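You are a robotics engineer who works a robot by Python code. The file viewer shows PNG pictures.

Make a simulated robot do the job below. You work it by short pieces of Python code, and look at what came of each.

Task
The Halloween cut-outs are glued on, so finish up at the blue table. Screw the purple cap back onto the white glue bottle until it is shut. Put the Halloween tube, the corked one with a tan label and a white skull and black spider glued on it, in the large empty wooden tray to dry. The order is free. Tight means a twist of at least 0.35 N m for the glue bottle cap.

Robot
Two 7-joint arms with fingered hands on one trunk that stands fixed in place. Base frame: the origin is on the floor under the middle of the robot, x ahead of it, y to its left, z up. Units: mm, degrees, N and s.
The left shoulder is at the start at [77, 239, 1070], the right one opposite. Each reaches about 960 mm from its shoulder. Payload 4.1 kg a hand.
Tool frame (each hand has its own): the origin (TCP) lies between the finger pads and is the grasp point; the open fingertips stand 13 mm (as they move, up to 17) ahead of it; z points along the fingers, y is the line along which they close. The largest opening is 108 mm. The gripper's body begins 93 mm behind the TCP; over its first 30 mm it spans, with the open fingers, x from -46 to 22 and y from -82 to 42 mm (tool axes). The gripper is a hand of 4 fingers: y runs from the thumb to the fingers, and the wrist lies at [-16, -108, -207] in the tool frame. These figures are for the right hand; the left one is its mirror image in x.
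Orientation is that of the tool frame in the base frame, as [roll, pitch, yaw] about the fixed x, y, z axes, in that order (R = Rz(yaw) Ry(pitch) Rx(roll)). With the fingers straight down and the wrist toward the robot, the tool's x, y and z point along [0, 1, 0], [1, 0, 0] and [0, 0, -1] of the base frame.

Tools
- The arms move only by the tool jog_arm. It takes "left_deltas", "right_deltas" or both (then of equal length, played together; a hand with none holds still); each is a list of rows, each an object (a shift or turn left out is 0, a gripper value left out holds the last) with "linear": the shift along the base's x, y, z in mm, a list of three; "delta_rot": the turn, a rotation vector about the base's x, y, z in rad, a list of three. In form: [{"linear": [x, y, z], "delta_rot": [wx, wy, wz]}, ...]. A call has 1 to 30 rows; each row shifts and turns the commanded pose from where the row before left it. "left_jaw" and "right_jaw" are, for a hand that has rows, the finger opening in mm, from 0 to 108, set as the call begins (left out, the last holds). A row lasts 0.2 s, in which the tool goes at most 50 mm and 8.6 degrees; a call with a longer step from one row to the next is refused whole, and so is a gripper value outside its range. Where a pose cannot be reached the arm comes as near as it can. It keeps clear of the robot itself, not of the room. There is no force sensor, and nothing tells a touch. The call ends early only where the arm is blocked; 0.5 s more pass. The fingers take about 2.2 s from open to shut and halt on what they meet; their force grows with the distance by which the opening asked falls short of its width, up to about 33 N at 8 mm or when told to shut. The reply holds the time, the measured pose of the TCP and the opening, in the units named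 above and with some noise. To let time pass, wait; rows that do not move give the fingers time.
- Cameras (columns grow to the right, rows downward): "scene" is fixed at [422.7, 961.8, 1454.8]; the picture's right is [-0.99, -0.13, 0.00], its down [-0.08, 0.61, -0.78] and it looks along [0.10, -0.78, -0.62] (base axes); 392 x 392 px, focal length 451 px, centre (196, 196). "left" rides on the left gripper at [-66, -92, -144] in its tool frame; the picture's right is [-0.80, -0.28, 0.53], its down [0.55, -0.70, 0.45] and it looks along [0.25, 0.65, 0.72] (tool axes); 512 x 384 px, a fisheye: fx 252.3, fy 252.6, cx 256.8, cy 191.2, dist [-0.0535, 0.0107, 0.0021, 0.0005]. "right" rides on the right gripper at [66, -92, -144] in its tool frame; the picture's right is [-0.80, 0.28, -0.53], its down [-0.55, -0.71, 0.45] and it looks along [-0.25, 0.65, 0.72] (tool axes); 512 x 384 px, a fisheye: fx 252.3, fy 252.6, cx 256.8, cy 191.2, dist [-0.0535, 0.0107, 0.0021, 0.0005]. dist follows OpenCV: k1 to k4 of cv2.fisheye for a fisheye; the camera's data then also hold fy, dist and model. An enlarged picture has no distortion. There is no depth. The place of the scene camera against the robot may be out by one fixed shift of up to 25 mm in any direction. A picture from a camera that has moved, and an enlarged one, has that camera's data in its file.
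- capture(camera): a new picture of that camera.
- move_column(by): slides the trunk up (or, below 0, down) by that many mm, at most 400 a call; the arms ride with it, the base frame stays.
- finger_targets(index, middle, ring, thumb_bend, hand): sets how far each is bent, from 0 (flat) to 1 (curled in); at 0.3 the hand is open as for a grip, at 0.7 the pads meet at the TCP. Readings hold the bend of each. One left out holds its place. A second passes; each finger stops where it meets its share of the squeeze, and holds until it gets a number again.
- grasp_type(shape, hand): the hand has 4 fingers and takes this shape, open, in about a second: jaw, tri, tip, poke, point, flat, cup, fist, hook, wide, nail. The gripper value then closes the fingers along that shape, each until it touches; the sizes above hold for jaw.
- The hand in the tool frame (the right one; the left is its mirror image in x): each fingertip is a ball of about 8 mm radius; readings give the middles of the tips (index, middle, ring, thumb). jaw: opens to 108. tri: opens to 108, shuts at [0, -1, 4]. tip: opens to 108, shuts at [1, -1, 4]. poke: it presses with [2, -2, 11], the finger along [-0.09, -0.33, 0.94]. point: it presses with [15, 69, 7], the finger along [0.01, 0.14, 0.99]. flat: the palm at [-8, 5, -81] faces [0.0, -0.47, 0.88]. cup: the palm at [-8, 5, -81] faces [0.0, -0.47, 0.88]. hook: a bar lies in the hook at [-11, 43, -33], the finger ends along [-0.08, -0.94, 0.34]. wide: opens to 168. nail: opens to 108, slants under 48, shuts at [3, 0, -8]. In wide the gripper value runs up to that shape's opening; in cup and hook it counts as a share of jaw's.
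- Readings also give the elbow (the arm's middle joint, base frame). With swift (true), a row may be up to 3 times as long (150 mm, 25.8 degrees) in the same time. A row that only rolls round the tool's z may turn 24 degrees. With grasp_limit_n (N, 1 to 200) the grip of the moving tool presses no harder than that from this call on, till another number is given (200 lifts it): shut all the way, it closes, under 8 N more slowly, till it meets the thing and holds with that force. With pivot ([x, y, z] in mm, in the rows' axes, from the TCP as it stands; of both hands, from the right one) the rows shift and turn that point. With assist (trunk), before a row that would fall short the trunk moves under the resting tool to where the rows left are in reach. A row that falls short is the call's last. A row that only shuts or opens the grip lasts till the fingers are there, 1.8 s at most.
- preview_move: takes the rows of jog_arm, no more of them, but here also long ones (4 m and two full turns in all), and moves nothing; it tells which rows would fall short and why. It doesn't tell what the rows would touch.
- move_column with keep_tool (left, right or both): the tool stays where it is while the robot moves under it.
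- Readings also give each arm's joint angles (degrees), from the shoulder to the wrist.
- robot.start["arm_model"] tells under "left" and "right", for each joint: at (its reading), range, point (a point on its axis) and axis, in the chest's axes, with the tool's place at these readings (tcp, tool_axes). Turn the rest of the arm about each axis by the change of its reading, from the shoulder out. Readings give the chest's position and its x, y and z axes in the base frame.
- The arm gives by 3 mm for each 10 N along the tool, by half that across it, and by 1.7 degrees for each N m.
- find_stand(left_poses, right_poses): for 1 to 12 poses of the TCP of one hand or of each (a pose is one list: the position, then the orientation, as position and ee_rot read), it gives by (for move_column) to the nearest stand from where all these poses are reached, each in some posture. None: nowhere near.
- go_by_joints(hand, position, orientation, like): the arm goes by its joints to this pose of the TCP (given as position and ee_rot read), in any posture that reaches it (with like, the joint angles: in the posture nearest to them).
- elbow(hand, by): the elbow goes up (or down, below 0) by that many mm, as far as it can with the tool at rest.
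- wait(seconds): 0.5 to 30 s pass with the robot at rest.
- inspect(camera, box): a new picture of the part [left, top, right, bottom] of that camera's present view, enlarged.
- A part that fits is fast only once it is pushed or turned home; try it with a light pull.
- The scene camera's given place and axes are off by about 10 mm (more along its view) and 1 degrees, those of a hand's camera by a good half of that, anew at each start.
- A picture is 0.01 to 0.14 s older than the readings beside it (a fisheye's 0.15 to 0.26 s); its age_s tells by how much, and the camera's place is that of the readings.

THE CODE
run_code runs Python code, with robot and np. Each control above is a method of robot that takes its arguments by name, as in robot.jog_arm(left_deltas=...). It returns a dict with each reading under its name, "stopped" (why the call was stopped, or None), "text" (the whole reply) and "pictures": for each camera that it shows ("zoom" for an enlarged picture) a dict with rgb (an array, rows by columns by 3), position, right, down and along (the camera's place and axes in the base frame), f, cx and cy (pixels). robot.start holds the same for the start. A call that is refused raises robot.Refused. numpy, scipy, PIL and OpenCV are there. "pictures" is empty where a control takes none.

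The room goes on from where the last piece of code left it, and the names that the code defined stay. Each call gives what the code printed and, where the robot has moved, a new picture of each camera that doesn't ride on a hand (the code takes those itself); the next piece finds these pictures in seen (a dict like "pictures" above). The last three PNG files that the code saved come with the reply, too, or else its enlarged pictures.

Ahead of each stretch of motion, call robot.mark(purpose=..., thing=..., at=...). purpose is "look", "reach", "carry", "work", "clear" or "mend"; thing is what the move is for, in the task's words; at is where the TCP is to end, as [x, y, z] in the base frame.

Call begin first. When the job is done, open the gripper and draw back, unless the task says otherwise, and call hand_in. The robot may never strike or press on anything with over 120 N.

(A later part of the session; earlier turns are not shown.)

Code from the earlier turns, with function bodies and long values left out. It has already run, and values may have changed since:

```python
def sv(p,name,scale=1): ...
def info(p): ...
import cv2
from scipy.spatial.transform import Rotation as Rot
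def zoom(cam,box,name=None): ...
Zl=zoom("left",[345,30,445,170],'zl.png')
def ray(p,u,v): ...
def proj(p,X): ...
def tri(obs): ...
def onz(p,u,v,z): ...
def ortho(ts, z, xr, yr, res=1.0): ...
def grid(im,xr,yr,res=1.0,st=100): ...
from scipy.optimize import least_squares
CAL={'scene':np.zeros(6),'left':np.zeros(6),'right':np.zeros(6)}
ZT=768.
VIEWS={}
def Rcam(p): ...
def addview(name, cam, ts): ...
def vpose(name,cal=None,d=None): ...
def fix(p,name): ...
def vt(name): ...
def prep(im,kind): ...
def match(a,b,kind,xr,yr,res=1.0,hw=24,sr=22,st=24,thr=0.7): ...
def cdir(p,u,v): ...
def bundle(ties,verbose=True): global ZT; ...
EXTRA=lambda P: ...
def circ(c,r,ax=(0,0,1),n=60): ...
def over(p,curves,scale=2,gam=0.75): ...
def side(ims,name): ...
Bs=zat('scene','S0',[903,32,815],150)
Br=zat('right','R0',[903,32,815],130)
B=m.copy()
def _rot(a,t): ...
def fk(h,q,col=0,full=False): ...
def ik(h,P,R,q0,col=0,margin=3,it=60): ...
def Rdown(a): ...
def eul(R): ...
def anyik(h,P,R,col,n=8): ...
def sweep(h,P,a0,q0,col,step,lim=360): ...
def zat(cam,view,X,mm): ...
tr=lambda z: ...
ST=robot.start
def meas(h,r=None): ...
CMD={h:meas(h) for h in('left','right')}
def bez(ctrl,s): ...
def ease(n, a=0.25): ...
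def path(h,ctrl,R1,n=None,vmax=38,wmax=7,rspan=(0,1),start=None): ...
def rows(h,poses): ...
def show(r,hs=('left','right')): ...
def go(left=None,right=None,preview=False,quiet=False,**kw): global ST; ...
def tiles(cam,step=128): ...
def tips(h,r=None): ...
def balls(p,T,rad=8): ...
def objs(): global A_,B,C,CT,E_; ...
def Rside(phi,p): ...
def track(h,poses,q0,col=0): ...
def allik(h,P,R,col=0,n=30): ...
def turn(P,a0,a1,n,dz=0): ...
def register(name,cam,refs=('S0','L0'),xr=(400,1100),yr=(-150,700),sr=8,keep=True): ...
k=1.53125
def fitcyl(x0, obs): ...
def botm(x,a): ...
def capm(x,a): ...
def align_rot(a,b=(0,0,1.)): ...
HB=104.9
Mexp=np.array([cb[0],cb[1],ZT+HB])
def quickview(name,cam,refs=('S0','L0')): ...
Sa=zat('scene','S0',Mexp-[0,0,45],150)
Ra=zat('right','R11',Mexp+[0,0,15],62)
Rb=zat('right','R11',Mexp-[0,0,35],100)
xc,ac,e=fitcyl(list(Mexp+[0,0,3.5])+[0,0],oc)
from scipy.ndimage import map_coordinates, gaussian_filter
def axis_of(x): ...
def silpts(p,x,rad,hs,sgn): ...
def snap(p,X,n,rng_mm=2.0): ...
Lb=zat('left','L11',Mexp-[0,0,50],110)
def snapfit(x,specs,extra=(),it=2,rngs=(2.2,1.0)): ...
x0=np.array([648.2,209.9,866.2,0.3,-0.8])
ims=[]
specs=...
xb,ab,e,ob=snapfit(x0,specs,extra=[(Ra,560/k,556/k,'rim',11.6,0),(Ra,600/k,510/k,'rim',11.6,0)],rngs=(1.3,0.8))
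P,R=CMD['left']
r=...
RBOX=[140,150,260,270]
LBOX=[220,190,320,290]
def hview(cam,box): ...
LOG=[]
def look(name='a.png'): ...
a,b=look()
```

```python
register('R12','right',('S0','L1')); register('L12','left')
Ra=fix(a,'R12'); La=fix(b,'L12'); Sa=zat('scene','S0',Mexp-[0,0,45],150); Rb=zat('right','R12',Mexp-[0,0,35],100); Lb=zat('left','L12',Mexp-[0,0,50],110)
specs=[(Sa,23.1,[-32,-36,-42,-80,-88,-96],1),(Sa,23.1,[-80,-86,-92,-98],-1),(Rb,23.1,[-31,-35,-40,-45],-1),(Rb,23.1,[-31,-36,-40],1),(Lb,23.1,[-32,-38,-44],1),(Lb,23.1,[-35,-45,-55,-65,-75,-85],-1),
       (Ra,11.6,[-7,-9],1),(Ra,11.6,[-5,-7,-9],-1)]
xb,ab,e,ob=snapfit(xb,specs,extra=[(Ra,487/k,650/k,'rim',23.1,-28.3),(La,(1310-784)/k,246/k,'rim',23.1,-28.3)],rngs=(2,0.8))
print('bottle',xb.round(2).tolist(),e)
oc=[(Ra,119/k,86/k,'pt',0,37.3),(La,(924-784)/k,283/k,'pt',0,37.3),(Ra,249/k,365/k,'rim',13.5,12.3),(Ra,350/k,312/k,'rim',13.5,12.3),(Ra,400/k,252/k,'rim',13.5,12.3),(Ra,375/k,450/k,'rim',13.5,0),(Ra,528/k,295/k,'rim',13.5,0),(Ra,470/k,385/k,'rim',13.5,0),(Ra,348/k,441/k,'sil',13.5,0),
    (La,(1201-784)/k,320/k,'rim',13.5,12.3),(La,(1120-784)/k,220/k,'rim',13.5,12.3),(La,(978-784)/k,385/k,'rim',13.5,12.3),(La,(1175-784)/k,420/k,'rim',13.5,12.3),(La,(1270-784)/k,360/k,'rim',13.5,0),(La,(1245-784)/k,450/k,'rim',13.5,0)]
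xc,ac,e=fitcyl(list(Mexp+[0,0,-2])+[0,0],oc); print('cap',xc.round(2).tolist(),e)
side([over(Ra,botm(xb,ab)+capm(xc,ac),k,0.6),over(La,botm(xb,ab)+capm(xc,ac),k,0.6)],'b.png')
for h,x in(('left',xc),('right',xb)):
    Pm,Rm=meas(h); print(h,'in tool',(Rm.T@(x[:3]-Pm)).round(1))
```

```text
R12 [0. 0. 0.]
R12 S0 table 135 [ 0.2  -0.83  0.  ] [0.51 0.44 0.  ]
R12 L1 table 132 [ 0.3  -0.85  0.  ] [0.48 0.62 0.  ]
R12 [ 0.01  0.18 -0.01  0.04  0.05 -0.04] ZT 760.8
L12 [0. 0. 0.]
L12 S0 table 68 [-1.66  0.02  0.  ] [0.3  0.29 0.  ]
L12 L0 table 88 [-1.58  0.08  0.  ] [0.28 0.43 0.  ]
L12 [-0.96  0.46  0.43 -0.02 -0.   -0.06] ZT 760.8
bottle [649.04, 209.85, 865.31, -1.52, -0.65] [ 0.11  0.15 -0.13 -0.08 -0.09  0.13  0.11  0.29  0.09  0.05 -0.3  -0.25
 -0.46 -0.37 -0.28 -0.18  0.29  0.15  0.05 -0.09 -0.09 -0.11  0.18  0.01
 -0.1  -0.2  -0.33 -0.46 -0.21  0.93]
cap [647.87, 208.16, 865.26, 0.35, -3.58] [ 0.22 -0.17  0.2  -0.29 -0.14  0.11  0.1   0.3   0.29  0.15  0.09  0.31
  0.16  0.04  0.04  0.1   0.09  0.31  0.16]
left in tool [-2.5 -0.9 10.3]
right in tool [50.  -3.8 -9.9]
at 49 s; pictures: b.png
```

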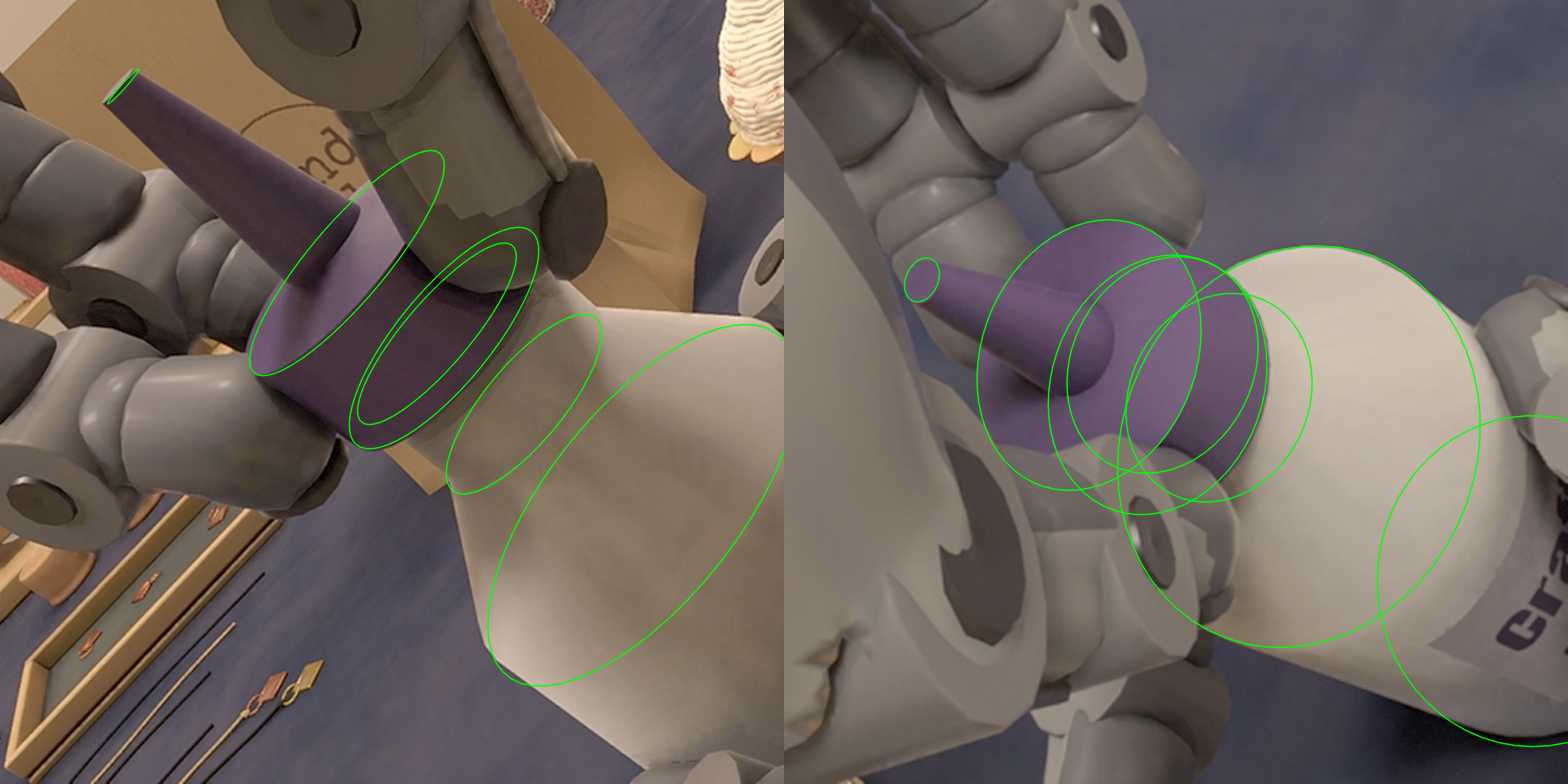

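```python
objs()
def radii(p,x,hs,r0,rng=1.5):
    out=[]
    for sg in(1,-1):
        row=[]
        for X,n in silpts(p,x,r0,hs,sg):
            s=snap(p,X,n,rng)
            if s is None: row.append(np.nan); continue
            o,d=ray(p,*s[0]); a_=axis_of(x); nn=np.cross(a_,d); nn/=np.linalg.norm(nn); row.append(abs((o-x[:3])@nn))
        out.append(row)
    return np.round(out,2)
xB=np.array(list(B)+[0,0])
for p in (fix(Bs,'S0'),fix(Br,'R0'),fix(Zl,'L0')):
    print(radii(p,xB,[-32,-40,-50,-60,-70,-80,-90,-98],23.1)); print(radii(p,xB,[-2,-4,-6,-8],11.6))
print('now')
for p in (Sa,Rb,Lb):
    print(radii(p,xb,[-32,-36,-40,-45,-50,-60,-70,-80,-90,-98],23.1))
print(radii(Ra,xb,[-3,-5,-7,-9,-11],11.6))
side([over(Sa,botm(xb,ab),2,0.8),over(Lb,botm(xb,ab),k,0.8)],'a.png')
```

```text
mouth [906.2  29.9 865.8] captip [755.6  78.8 798.2] captop [755.5  79.  773.3] cork [727.4 307.4 774.5] end [773.8 175.8 775. ] ZT 760.8
[[22.99 22.99 22.95 22.99 22.99 23.02 22.99 22.99]
 [23.1  23.06 23.21 23.29 23.29 23.29 23.06 23.1 ]]
[[11.26 11.52 11.56 11.52]
 [11.41 11.6  11.6  11.64]]
[[23.02 23.02 23.21 23.21 23.25 23.25 23.06 22.99]
 [22.95 22.99 22.99 22.99 22.99 22.99 22.99 22.99]]
[[11.37 10.51 11.56 11.56]
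 [11.41 11.49 11.49 11.49]]
[[22.95 22.95 23.02 23.1  22.91 22.91 22.91 22.91]
 [23.29 23.32 23.32 23.29 23.32 23.21 23.21 23.17]]
[[11.45 11.07 11.41 11.41]
 [11.6  11.71 11.86 11.86]]
now
[[22.99 23.02 22.95 22.99 22.99 23.81 23.1  23.21 23.29 23.36]
 [23.14 23.1  23.06 23.14 23.36 22.42 23.21 23.21 22.95 22.87]]
[[23.36 23.25 23.17 23.36 23.25 22.95 23.29 23.85 23.77 24.22]
 [22.65 22.72 22.84 22.91 23.17 23.14   nan 22.39 23.06 23.1 ]]
[[22.99 22.99 22.99 23.02 22.01 22.84 24.3  22.84   nan 22.95]
 [23.29 23.25 23.17 23.1  23.06 22.95 22.84 22.72 22.57 22.46]]
[[  nan 12.09 12.46 12.42 12.39]
 [12.91 12.54 12.76   nan 11.07]]
at 49 s; pictures: a.png
```

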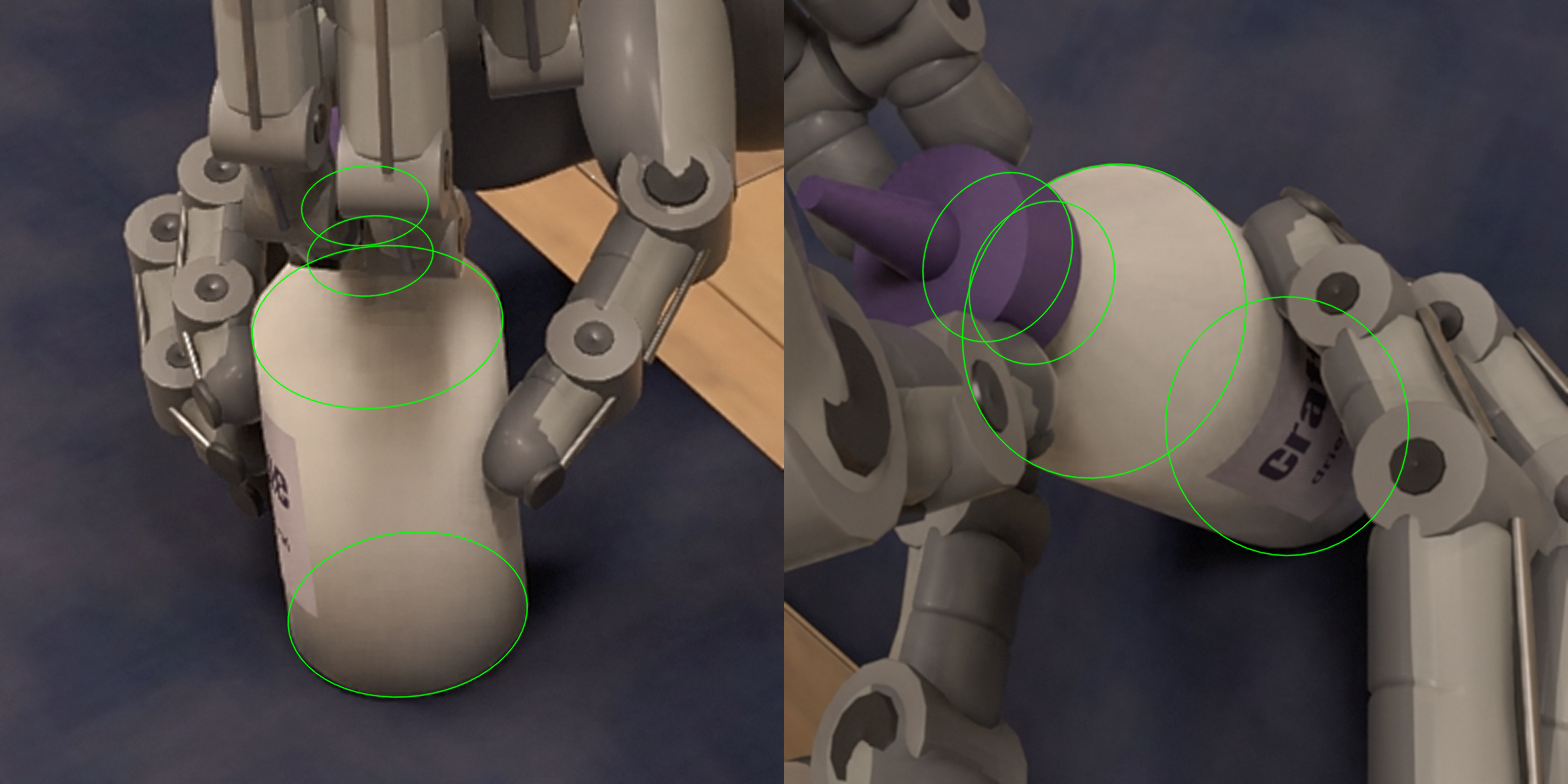

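```python
def fitcyl(x0,obs,loss='soft_l1',zprior=None):
    def res(x):
        a=axis_of(x); r=[]
        for p,u,v,kind,rad,h in obs:
            o,d=ray(p,u,v); c=x[:3]+a*h
            if kind=='sil':
                n=np.cross(a,d);n/=np.linalg.norm(n); r.append(abs((o-c)@n)-rad)
            elif kind=='pt': r+=list(np.cross(c-o,d))
            else:
                cc=circ(c,rad,a,720); dd=np.cross(cc-o,d); i=np.argmin(np.linalg.norm(dd,axis=1)); t=np.cross(np.cross(a,cc[i]-c),d); t/=np.linalg.norm(t)
                if t@(cc[i]-c)<0: t=-t
                r.append((cc[i]-o)@t)
        if zprior is not None: r.append(x[2]-zprior)
        return np.array(r)
    s=least_squares(res,np.array(x0,float),loss=loss,f_scale=0.15,jac='3-point',diff_step=None); return s.x,axis_of(s.x),res(s.x).round(2)
def snapfit(x,specs,extra=(),rngs=(1.5,0.8,0.6),zprior=None):
    for rg in rngs:
        ob=list(extra)
        for p,rad,hs,sgn in specs:
            for X,n in silpts(p,x,rad,hs,sgn):
                s=snap(p,X,n,rg)
                if s is not None and s[1]>0.5: ob.append((p,s[0][0],s[0][1],'sil',rad,0))
        x,a,e=fitcyl(x,ob,zprior=zprior)
    return x,a,e,ob
specs=[(Sa,23.,[-32,-36,-42,-80,-88,-96],1),(Sa,23.,[-32,-90,-94,-98],-1),(Rb,23.,[-31,-35,-40,-45],-1),(Rb,23.,[-31,-36,-40],1),(Lb,23.,[-32,-38,-44],1),(Lb,23.,[-35,-45,-55,-65,-75,-85,-95],-1),
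       (Ra,11.5,[-8,-9.5,-11],1),(Ra,11.5,[-8,-9.5,-11],-1)]
xb,ab,e,ob=snapfit(np.array([649.3,208.7,865.7,0,-0.4]),specs,zprior=ZT+HB)
print('bottle',xb.round(2).tolist(),e)
xc,ac,e=fitcyl(xc,oc); print('cap',xc.round(2).tolist(),e)
side([over(Ra,botm(xb,ab)+capm(xc,ac),k,0.6),over(La,botm(xb,ab)+capm(xc,ac),k,0.6)],'b.png')
```

```text
bottle [649.6, 208.78, 865.69, -0.3, 0.01] [ 0.08  0.03  0.05  0.03 -0.04  0.12  0.07  0.08  0.08  0.05  0.02  0.
  0.   -0.01 -0.06 -0.08 -0.05  0.06  0.04  0.03  0.05  0.01  0.03  0.04
  0.03  0.02  0.01 -0.02 -0.02 -0.   -0.04 -0.04 -0.09  0.  ]
cap [647.87, 208.23, 865.23, 0.46, -3.6] [ 0.24 -0.19  0.2  -0.27 -0.13  0.09 -0.08  0.34  0.34 -0.11 -0.07 -0.28
  0.12 -0.02 -0.01  0.08  0.09 -0.31 -0.18]
at 49 s; pictures: b.png
```

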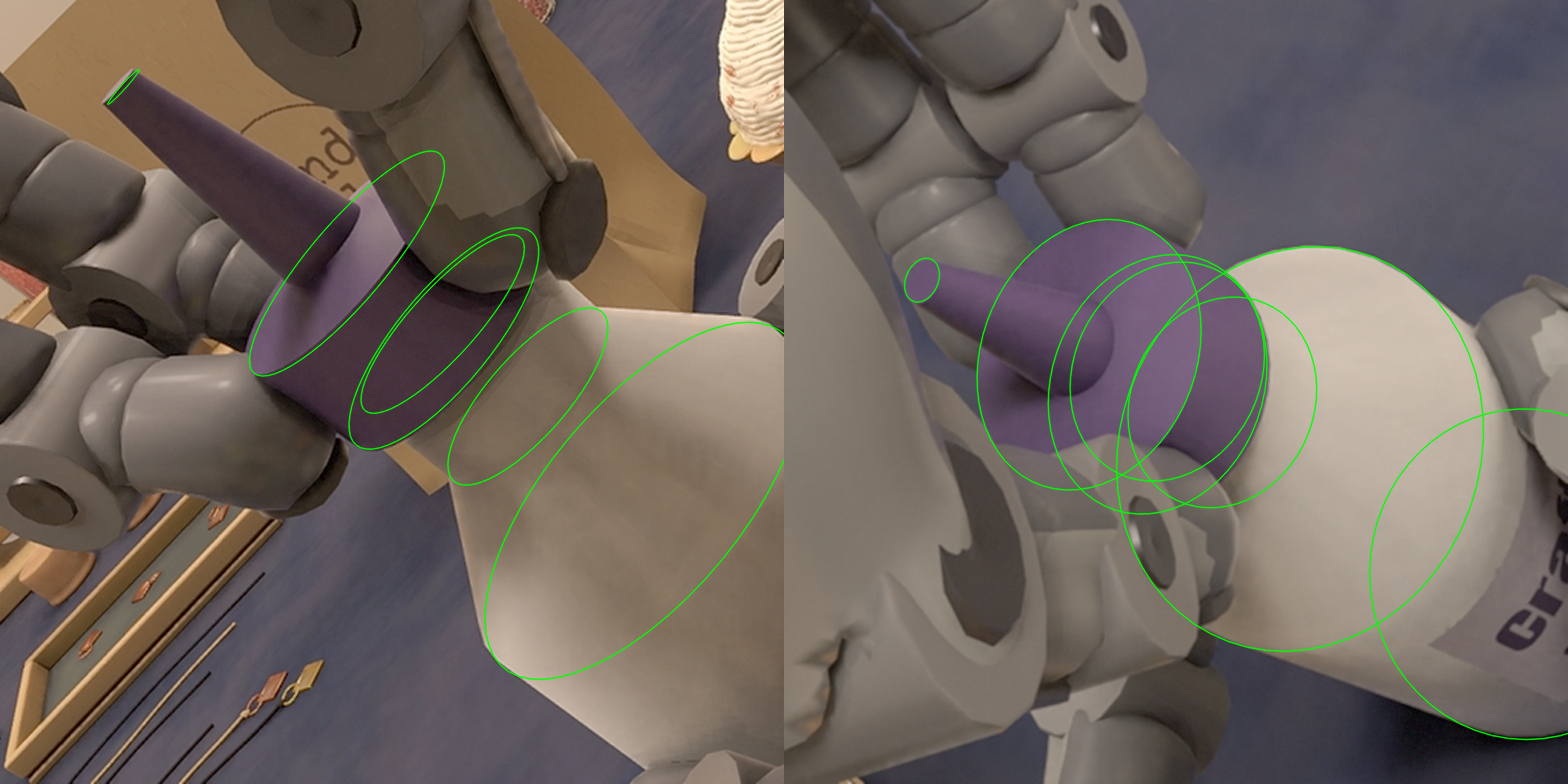

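```python
robot.mark(purpose='mend',thing='purple cap',at=[648,210,872])
P,R=CMD['left']
r=go(left=[(P+[0.2,0,1.6],R),(P+[0.6,0.1,2.9],R),(P+[1.2,0.2,2.9],R),(P+[1.7,0.3,2.9],R)]); show(r,['right']); print(r['left_fingertips'])
a,b=look()
```

```text
t 50.3 stopped None
left [647.3 209.1 875.8] [-178.2, -0.6, -170.2] w 17.0 err [-0.7 -1.2  2.3] [ 0.32  0.12 -0.19] q [105.1, 44.1, -105.9, 98.2, 101.4, -98.0, 167.1]
t 50.3 stopped None
right [652.6 207.5 814.6] [-179.9, -76.2, 84.9] w 33.7 err [ 2.6 -1.4  1. ] [-0.08  0.3  -0.01] q [39.6, 11.4, -37.9, 84.0, -149.6, 26.0, -94.3]
[[-9.9, 14.1, 3.7], [9.2, 12.5, 4.8], [27.5, -4.3, -71.0], [0.9, -20.3, 1.4]]
at 50 s; pictures: scene, a.png
```

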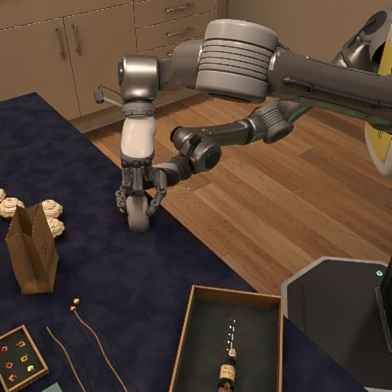

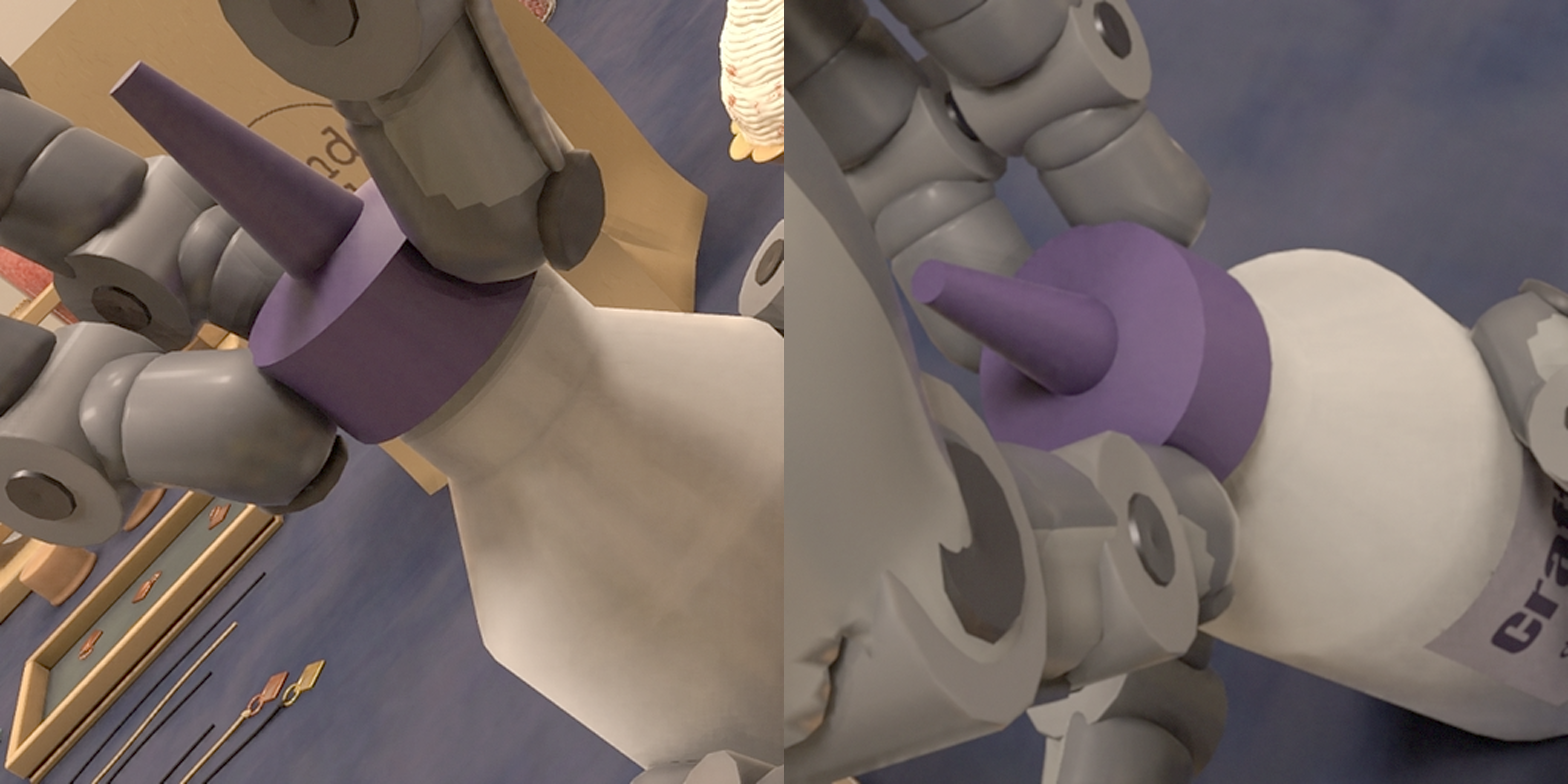

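```python
def purple(p):
    f=gaussian_filter(np.asarray(p['rgb'],float),(0.8,0.8,0))+2
    return (f[...,0]>1.3*f[...,1])&(f[...,2]>1.3*f[...,1])
def capobs(p,x,rg):
    a=axis_of(x); pm=purple(p); H,W_=pm.shape; ob=[]; o=p['position']
    def isp(X):
        u,v=proj(p,X); return 0<=u<W_ and 0<=v<H and pm[int(v),int(u)]
    for rad,h,front in((13.5,12.3,False),(13.5,0,True),(2.0,37.3,False)):
        c=x[:3]+a*h
        for X in circ(c,rad,a,37 if rad>5 else 9)[:-1]:
            d=(X-o)/np.linalg.norm(X-o); rr=(X-c)/rad; facing=-(rr@d)
            if front and facing<0.1: continue
            if not front and (a@d>-0.15): 
                if facing<0.1: continue
            n=np.cross(np.cross(a,rr),d); nn=np.linalg.norm(n)
            if nn<0.25: continue
            n/=nn
            if n@rr<0 : n=-n
            s=snap(p,X,n,rg)
            if s is None or s[1]<0.25: continue
            oo,dd=ray(p,*s[0]); Xs=oo+dd*((X-oo)@dd)
            if not isp(Xs-0.5*n): continue
            if not front and facing>0.15 and not isp(Xs+0.5*n): continue
            ob.append((p,s[0][0],s[0][1],'rim',rad,h))
    for h in(20,25,30,34):
        rad=2.0+(37.3-h)*(2.85/23.0)
        for sg in(1,-1):
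            X,n=silpts(p,x,rad,[h],sg)[0]; s=snap(p,X,n,rg)
            if s is None or s[1]<0.25: continue
            oo,dd=ray(p,*s[0]); Xs=oo+dd*((X-oo)@dd)
            if isp(Xs-0.5*n) and not isp(Xs+0.5*n): ob.append((p,s[0][0],s[0][1],'sil',rad,h))
    return ob
def capfit(x,ps,rngs=(1.5,0.9,0.5)):
    for rg in rngs:
        ob=sum([capobs(p,x,rg) for p in ps],[]); x,a,e=fitcyl(x,ob)
    return x,a,e,ob
def lightreg(name,cam,refs):
    # pose of one view only, the calibration stays
    addview(name,cam,tiles(cam)); T=[]
    import io,contextlib
    with contextlib.redirect_stdout(io.StringIO()):
        for b_ in refs: T+=match(name,b_,'table',(400,1100),(-150,700),1.0,sr=7)
    da=np.array([t[3] for t in T]); Pb=[]
    for t in T:
        o,R=vpose(t[1]); w=R@t[4]; Pb.append(o+w*(ZT-o[2])/w[2])
    Pb=np.array(Pb)
    def res(d):
        o,R=vpose(name,d=d); w=da@R.T; e=(o+w*((ZT-o[2])/w[:,2])[:,None]-Pb)[:,:2]
        return np.concatenate([e.ravel()/0.4,d/np.array([.7,.7,.7,.1,.1,.1])])
    s=least_squares(res,np.zeros(6),loss='soft_l1'); VIEWS[name]['d']=s.x; v=VIEWS.pop(name); return v,len(T)
def fixv(p,v):
    c=CAL[v['cam']]+v['d']; q=dict(p); q['position']=v['pos']+v['R']@c[:3]; q['right'],q['down'],q['along']=(v['R']@Rot.from_rotvec(np.radians(c[3:])).as_matrix()).T; return q
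def zatv(v,X,mm):
    cam=v['cam']; p=fixv(robot.capture(camera=cam)['pictures'][cam],v); H,W_=p['rgb'].shape[:2]
    uv=proj(p,X); s=int(min(max(mm*p['f']/np.linalg.norm(np.array(X)-p['position']),12),H))
    l=int(np.clip(uv[0]-s/2,0,W_-s)); t=int(np.clip(uv[1]-s/2,0,H-s)); return fixv(zoom(cam,[l,t,l+s,t+s]),v)
def measure_all(neck=(-8,-9.5,-11),leftsil=True):
    global xb,xc,ab,ac,Ra,La,Sa,Rb,Lb,vR,vL
    vR,n1=lightreg('tmp','right',('S0','L1')); vL,n2=lightreg('tmp','left',('S0','L0','L1')); print(n1,n2,vR['d'].round(2),vL['d'].round(2))
    Ra=fixv(zoom('right',RBOX),vR); La=fixv(zoom('left',LBOX),vL); Sa=zat('scene','S0',Mexp-[0,0,45],150); Rb=zatv(vR,Mexp-[0,0,35],100); Lb=zatv(vL,Mexp-[0,0,50],110)
    specs=[(Sa,23.,[-32,-36,-42,-80,-88,-96],1),(Sa,23.,[-32,-90,-94,-98],-1),(Rb,23.,[-31,-35,-40,-45],-1),(Rb,23.,[-31,-36,-40],1),(Ra,11.5,neck,1),(Ra,11.5,neck,-1)]
    if leftsil: specs+=[(Lb,23.,[-32,-38,-44],1),(Lb,23.,[-35,-45,-55,-65,-75,-85,-95],-1)]
    xb,ab,e,ob=snapfit(xb,specs,zprior=ZT+HB); print('bottle',xb.round(2).tolist(),len(e),np.median(abs(e)),abs(e).max())
    xc,ac,e,ob=capfit(xc,[Ra,La]); print('cap',xc.round(2).tolist(),len(e),np.median(abs(e)),abs(e).max())
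    print('cap - mouth',(xc-xb).round(2))
    Pm,Rm=meas('left'); print('cap in left tool',(Rm.T@(xc[:3]-Pm)).round(1),(Rm.T@ac).round(3))
    side([over(Ra,botm(xb,ab)[:3]+capm(xc,ac),k,0.6),over(La,botm(xb,ab)[:3]+capm(xc,ac),k,0.6)],'b.png')
xc[0]+=0.7
measure_all()
```

```text
tmp [0. 0. 0.]
tmp [0. 0. 0.]
265 219 [ 0.14  0.15  0.13  0.04  0.04 -0.02] [-0.98 -0.26  1.45 -0.01 -0.   -0.  ]
bottle [649.79, 209.41, 865.69, -0.57, 0.18] 34 0.04 0.12
cap [648.83, 208.71, 865.76, 0.62, -3.03] 55 0.08 0.56
cap - mouth [-0.96 -0.69  0.07  1.19 -3.21]
cap in left tool [-1.5 -0.3 10. ] [ 0.064 -0.033 -0.997]
at 50 s; pictures: b.png
```

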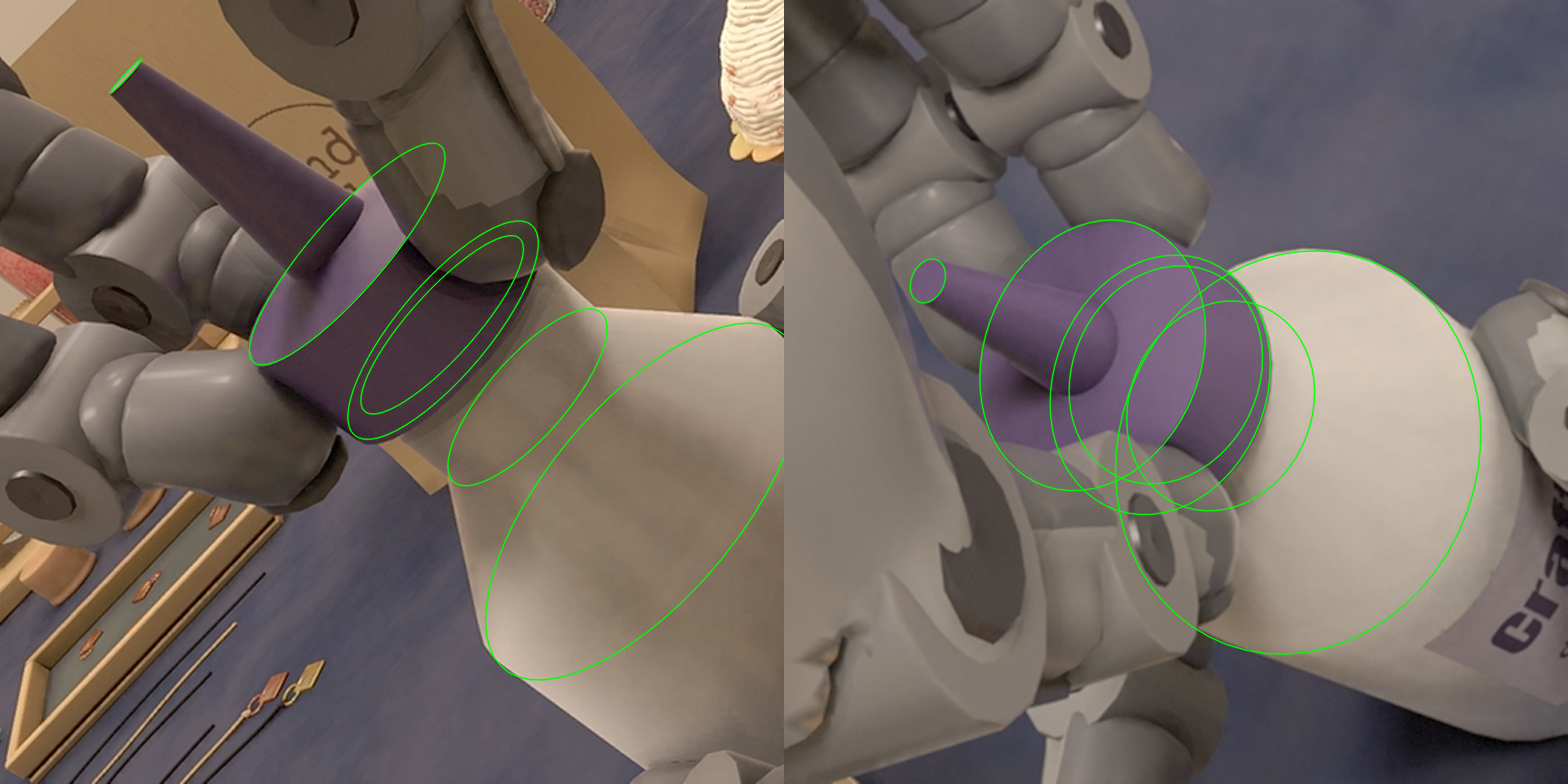

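```python
P,R=CMD['left']
r=go(left=[(P+[0.5,0.35,0.2],R),(P+[1.0,0.7,0.2],R),(P+[1.4,1.0,0],R),(P+[1.4,1.0,-0.4],R)]); show(r,['right']); print(r['left_fingertips'])
xc[:2]+=[0.8,0.5]
measure_all()
```

```text
t 51.6 stopped None
left [647.5 210.8 874.3] [-178.1, -0.7, -170.2] w 17.1 err [-1.9 -0.5  1.2] [ 0.21  0.2  -0.19] q [104.9, 44.1, -105.9, 97.9, 101.2, -97.9, 166.7]
t 51.6 stopped None
right [653.8 209.4 815.2] [-179.9, -76.2, 84.9] w 33.7 err [3.8 0.5 1.6] [-0.08  0.3  -0.01] q [39.6, 11.4, -37.9, 84.0, -149.7, 26.1, -94.3]
[[-9.9, 14.1, 3.7], [9.2, 12.6, 4.5], [27.5, -4.3, -71.0], [0.9, -20.3, 1.4]]
tmp [0. 0. 0.]
tmp [0. 0. 0.]
258 209 [ 0.07  0.14  0.22  0.03  0.05 -0.01] [ 0.28  0.74 -0.82  0.03  0.1  -0.03]
bottle [649.63, 209.96, 865.69, -0.88, 0.03] 34 0.055 0.12
cap [651.1, 208.4, 865.15, 0.43, -7.12] 12 0.04 0.27
cap - mouth [ 1.47 -1.56 -0.54  1.31 -7.15]
cap in left tool [-3.2 -2.7  9.2] [ 0.135 -0.019 -0.991]
at 52 s; pictures: scene, b.png
```

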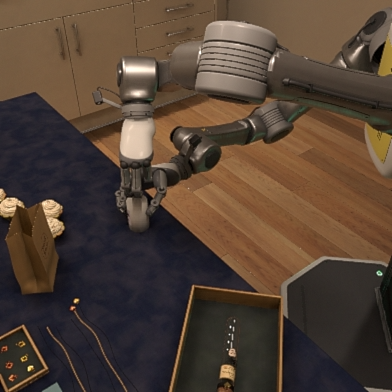

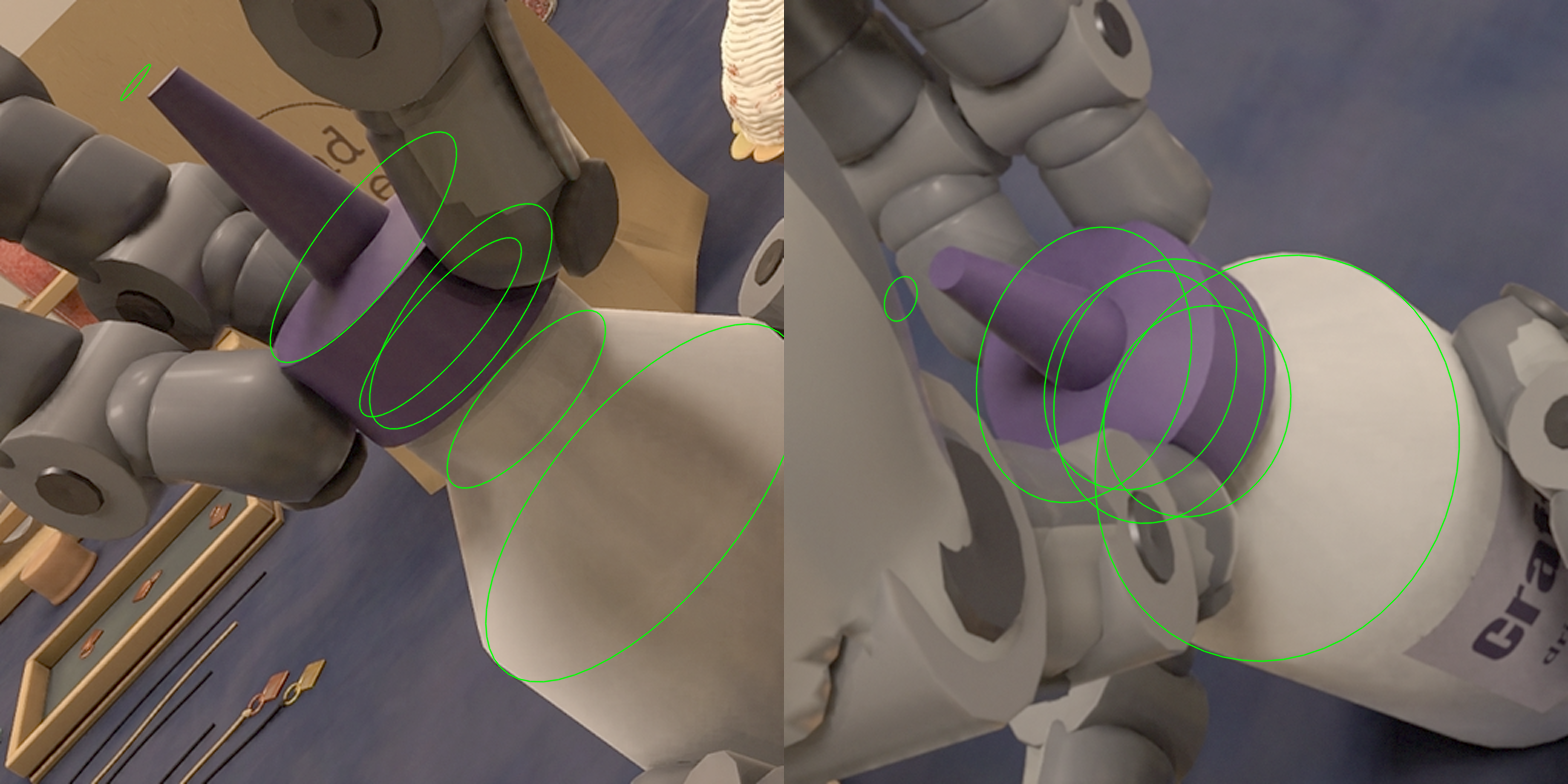

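```python
tp=tri([(Ra,163/k,82/k),(La,(945-784)/k,269/k)]); print(tp)
xc=np.array(list(tp[0]-[0,0,37.3])+[0,0])
xc,ac,e,ob=capfit(xc,[Ra,La]); print('cap',xc.round(2).tolist(),len(e),np.median(abs(e)),abs(e).max()); print((xc-xb).round(2))
Pm,Rm=meas('left'); print('cap in left tool',(Rm.T@(xc[:3]-Pm)).round(1),(Rm.T@ac).round(3))
side([over(Ra,botm(xb,ab)[:3]+capm(xc,ac),k,0.6),over(La,botm(xb,ab)[:3]+capm(xc,ac),k,0.6)],'b.png')
```

```text
(array([650.3, 210.1, 900.3]), [0.0, 0.0])
cap [650.5, 209.87, 863.07, -0.42, 0.0] 50 0.065 0.62
[ 0.87 -0.09 -2.62  0.46 -0.02]
cap in left tool [-2.9 -1.1 11.2] [ 0.011 -0.026 -1.   ]
at 52 s; pictures: b.png
```

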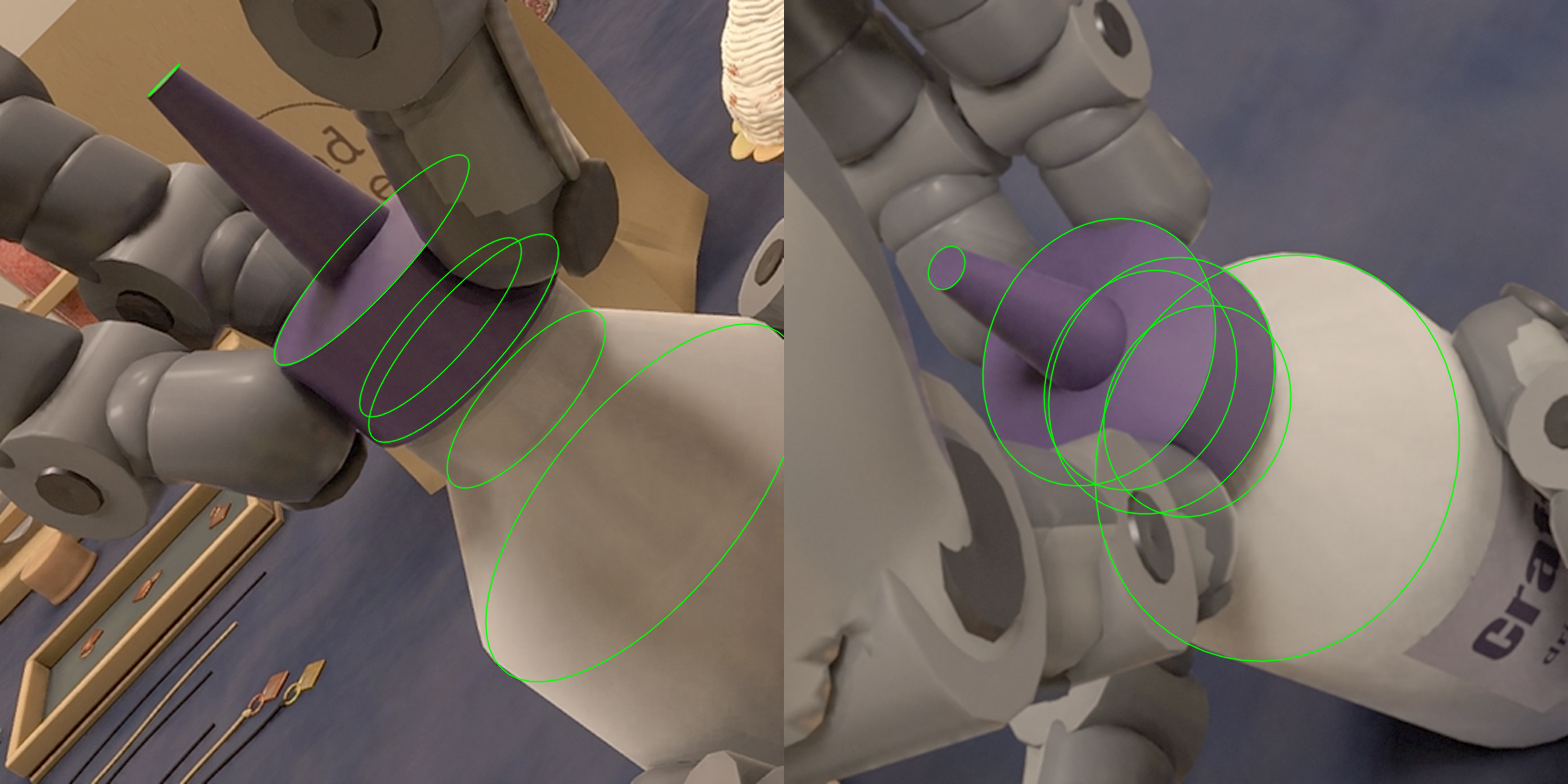

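```python
robot.mark(purpose='carry',thing='purple cap',at=[648,210,869])
P,R=CMD['left']
r=go(left=[(P+[-0.5,0,-1],R),(P+[-0.8,0,-2.5],R),(P+[-0.8,0,-4],R),(P+[-0.8,0,-5.5],R)]); show(r,['right']); print(r['left_fingertips'])
def tipinit():
    # nozzle tip from the purple mask: the point farthest along the picture's "up" direction
    obs=[]
    for p in(Ra,La):
        m=purple(p).astype(np.uint8); n,lab,st,_=cv2.connectedComponentsWithStats(m); 
        u0,v0=proj(p,xc[:3]+[0,0,14]); 
        i=max(range(1,n),key=lambda j: st[j,4]); vv,uu=np.nonzero(lab==i)
        d=proj(p,xc[:3]+[0,0,37])-proj(p,xc[:3]+[0,0,30]); d/=np.linalg.norm(d); s=uu*d[0]+vv*d[1]
        px=p['f']/np.linalg.norm(xc[:3]+[0,0,37]-p['position'])
        el=abs(ray(p,*proj(p,xc[:3]+[0,0,37]))[1][2]); w=max(2*2.0*el*px,4); sel=s>s.max()-w
        obs.append((p,uu[sel].mean()+.5,vv[sel].mean()+.5))
    return tri(obs)
def measure_all(neck=(-11,),leftsil=True):
    global xb,xc,ab,ac,Ra,La,Sa,Rb,Lb,vR,vL
    vR,n1=lightreg('tmp','right',('S0','L1')); vL,n2=lightreg('tmp','left',('S0','L0','L1')); print(n1,n2,vR['d'].round(2),vL['d'].round(2))
    Ra=fixv(zoom('right',RBOX),vR); La=fixv(zoom('left',LBOX),vL); Sa=zat('scene','S0',Mexp-[0,0,45],150); Rb=zatv(vR,Mexp-[0,0,35],100); Lb=zatv(vL,Mexp-[0,0,50],110)
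    specs=[(Sa,23.,[-32,-36,-42,-80,-88,-96],1),(Sa,23.,[-32,-90,-94,-98],-1),(Rb,23.,[-31,-35,-40,-45],-1),(Rb,23.,[-31,-36,-40],1)]
    if leftsil: specs+=[(Lb,23.,[-32,-38,-44],1),(Lb,23.,[-35,-45,-55,-65,-75,-85,-95],-1)]
    xb,ab,e,ob=snapfit(xb,specs,zprior=ZT+HB); print('bottle',xb.round(2).tolist(),len(e),np.median(abs(e)),abs(e).max())
    tp=tipinit(); print('tip',tp); xc=np.array(list(tp[0]-[0,0,37.3])+[0,0])
    xc,ac,e,ob=capfit(xc,[Ra,La]); print('cap',xc.round(2).tolist(),len(e),np.median(abs(e)),abs(e).max())
    print('cap - mouth',(xc-xb).round(2))
    Pm,Rm=meas('left'); print('cap in left tool',(Rm.T@(xc[:3]-Pm)).round(1),(Rm.T@ac).round(3))
    side([over(Ra,botm(xb,ab)[1:3]+capm(xc,ac),k,0.6),over(La,botm(xb,ab)[2:3]+capm(xc,ac),k,0.6)],'b.png')
measure_all()
```

```text
t 52.9 stopped None
left [647.8 210.6 869.5] [-178.1, -0.6, -170.2] w 16.8 err [-0.8 -0.7  1.9] [ 0.23  0.1  -0.19] q [104.5, 44.1, -106.0, 98.0, 100.8, -97.6, 166.9]
t 52.9 stopped None
right [653.6 209.6 815.2] [-179.9, -76.2, 84.9] w 33.7 err [3.6 0.7 1.6] [-0.08  0.3  -0.01] q [39.7, 11.4, -37.9, 83.9, -149.6, 26.0, -94.3]
[[-9.9, 14.1, 3.7], [9.2, 12.6, 4.5], [27.5, -4.3, -71.0], [0.9, -20.3, 1.4]]
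tmp [0. 0. 0.]
tmp [0. 0. 0.]
264 214 [ 0.    0.13  0.21  0.03  0.07 -0.02] [ 0.17 -0.01  0.5   0.07 -0.01 -0.04]
bottle [649.53, 210.71, 865.69, -1.38, 0.01] 28 0.04 0.09
tip (array([647.9, 212.4, 885.3]), [6.1, 6.1])
cap [649.99, 210.85, 848.91, 0.15, -2.73] 11 0.1 0.81
cap - mouth [  0.46   0.14 -16.78   1.54  -2.74]
cap in left tool [-2.4  0.6 20.6] [ 0.058 -0.028 -0.998]
at 53 s; pictures: scene, b.png
```

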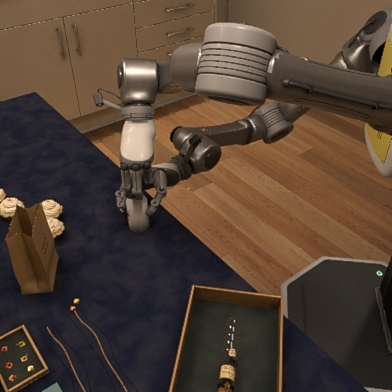

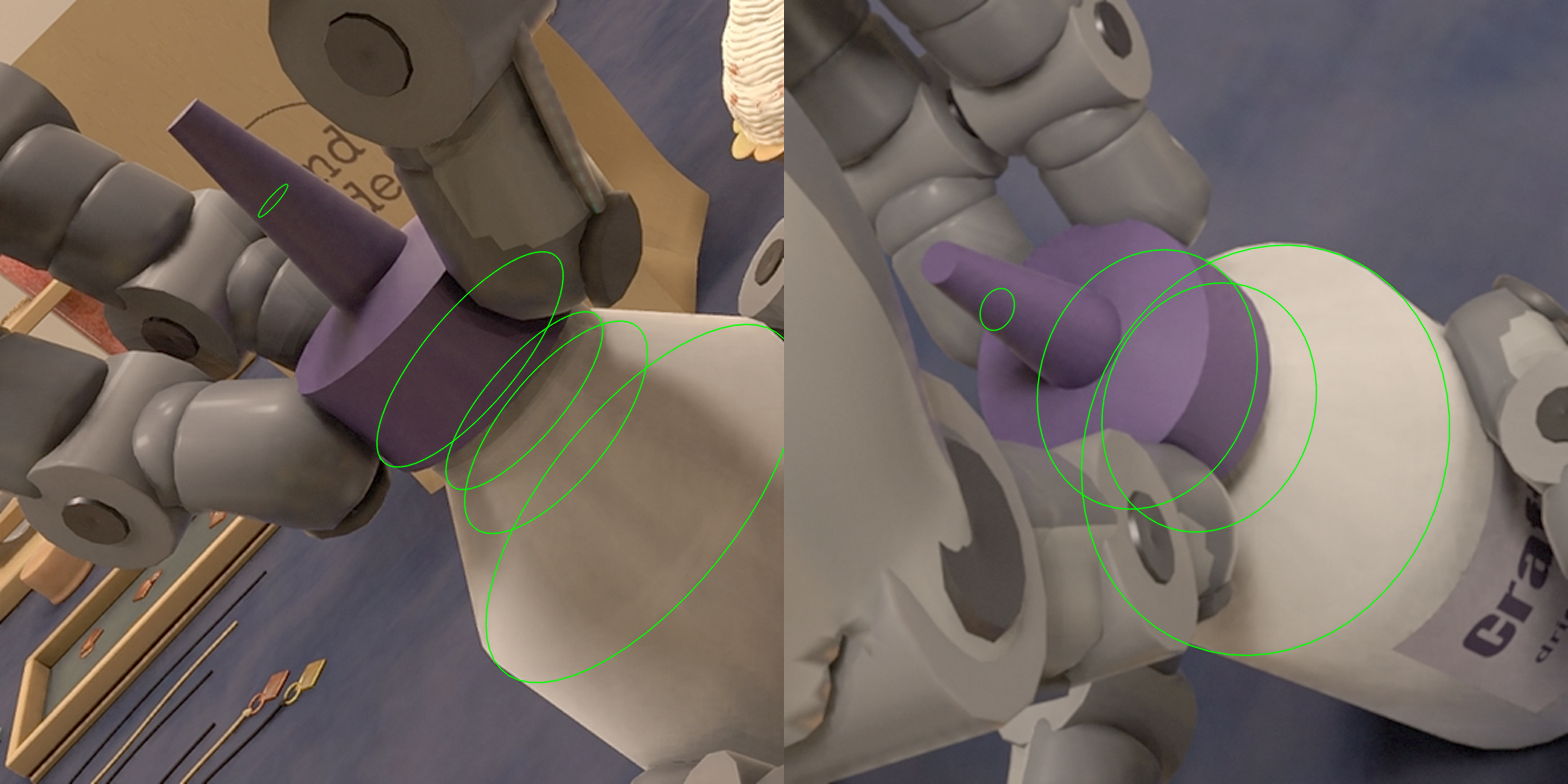

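```python
for p,pts in((Ra,[(220,160),(300,250),(430,370),(380,290),(730,450),(330,170),(250,420)]),(La,[(200,290),(380,330),(450,380),(620,100),(330,150)])):
    print([tuple(int(c) for c in p['rgb'][int(v/k),int(u/k)]) for u,v in pts])
def purple(p):
    f=gaussian_filter(np.asarray(p['rgb'],float),(0.8,0.8,0))+1
    return (f[...,0]>1.22*f[...,1])&(f[...,2]>1.1*f[...,1])&(f[...,2]<1.6*f[...,0])
xc=np.array([650,210.5,858.5,0,0]); tp=tipinit(); print(tp, tri([(Ra,183/k,114/k),(La,(939-784)/k,262/k)]))
xc=np.array(list(tri([(Ra,183/k,114/k),(La,(939-784)/k,262/k)])[0]-[0,0,37.3])+[0,0])
xc,ac,e,ob=capfit(xc,[Ra,La]); print('cap',xc.round(2).tolist(),len(e),np.median(abs(e)),abs(e).max()); print((xc-xb).round(2))
Pm,Rm=meas('left'); print('cap in left tool',(Rm.T@(xc[:3]-Pm)).round(1),(Rm.T@ac).round(3))
side([over(Ra,botm(xb,ab)[1:3]+capm(xc,ac),k,0.6),over(La,botm(xb,ab)[2:3]+capm(xc,ac),k,0.6)],'b.png')
side([np.repeat(purple(p)[...,None],3,2).astype(np.uint8)*255 for p in(Ra,La)],'a.png')
```

```text
[(29, 17, 19), (26, 15, 19), (32, 18, 25), (51, 35, 48), (72, 54, 39), (101, 70, 44), (105, 89, 80)]
[(49, 33, 53), (84, 61, 88), (62, 43, 63), (47, 48, 60), (84, 74, 68)]
(array([649.6, 211.3, 896.8]), [0.1, 0.1]) (array([649.6, 211.3, 897.2]), [0.0, 0.0])
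cap [649.6, 210.4, 859.74, -1.55, -0.15] 76 0.095 0.44
[ 0.07 -0.31 -5.96 -0.17 -0.16]
cap in left tool [-1.8 -0.2  9.8] [ 0.008 -0.006 -1.   ]
at 53 s; pictures: b.png, a.png
```

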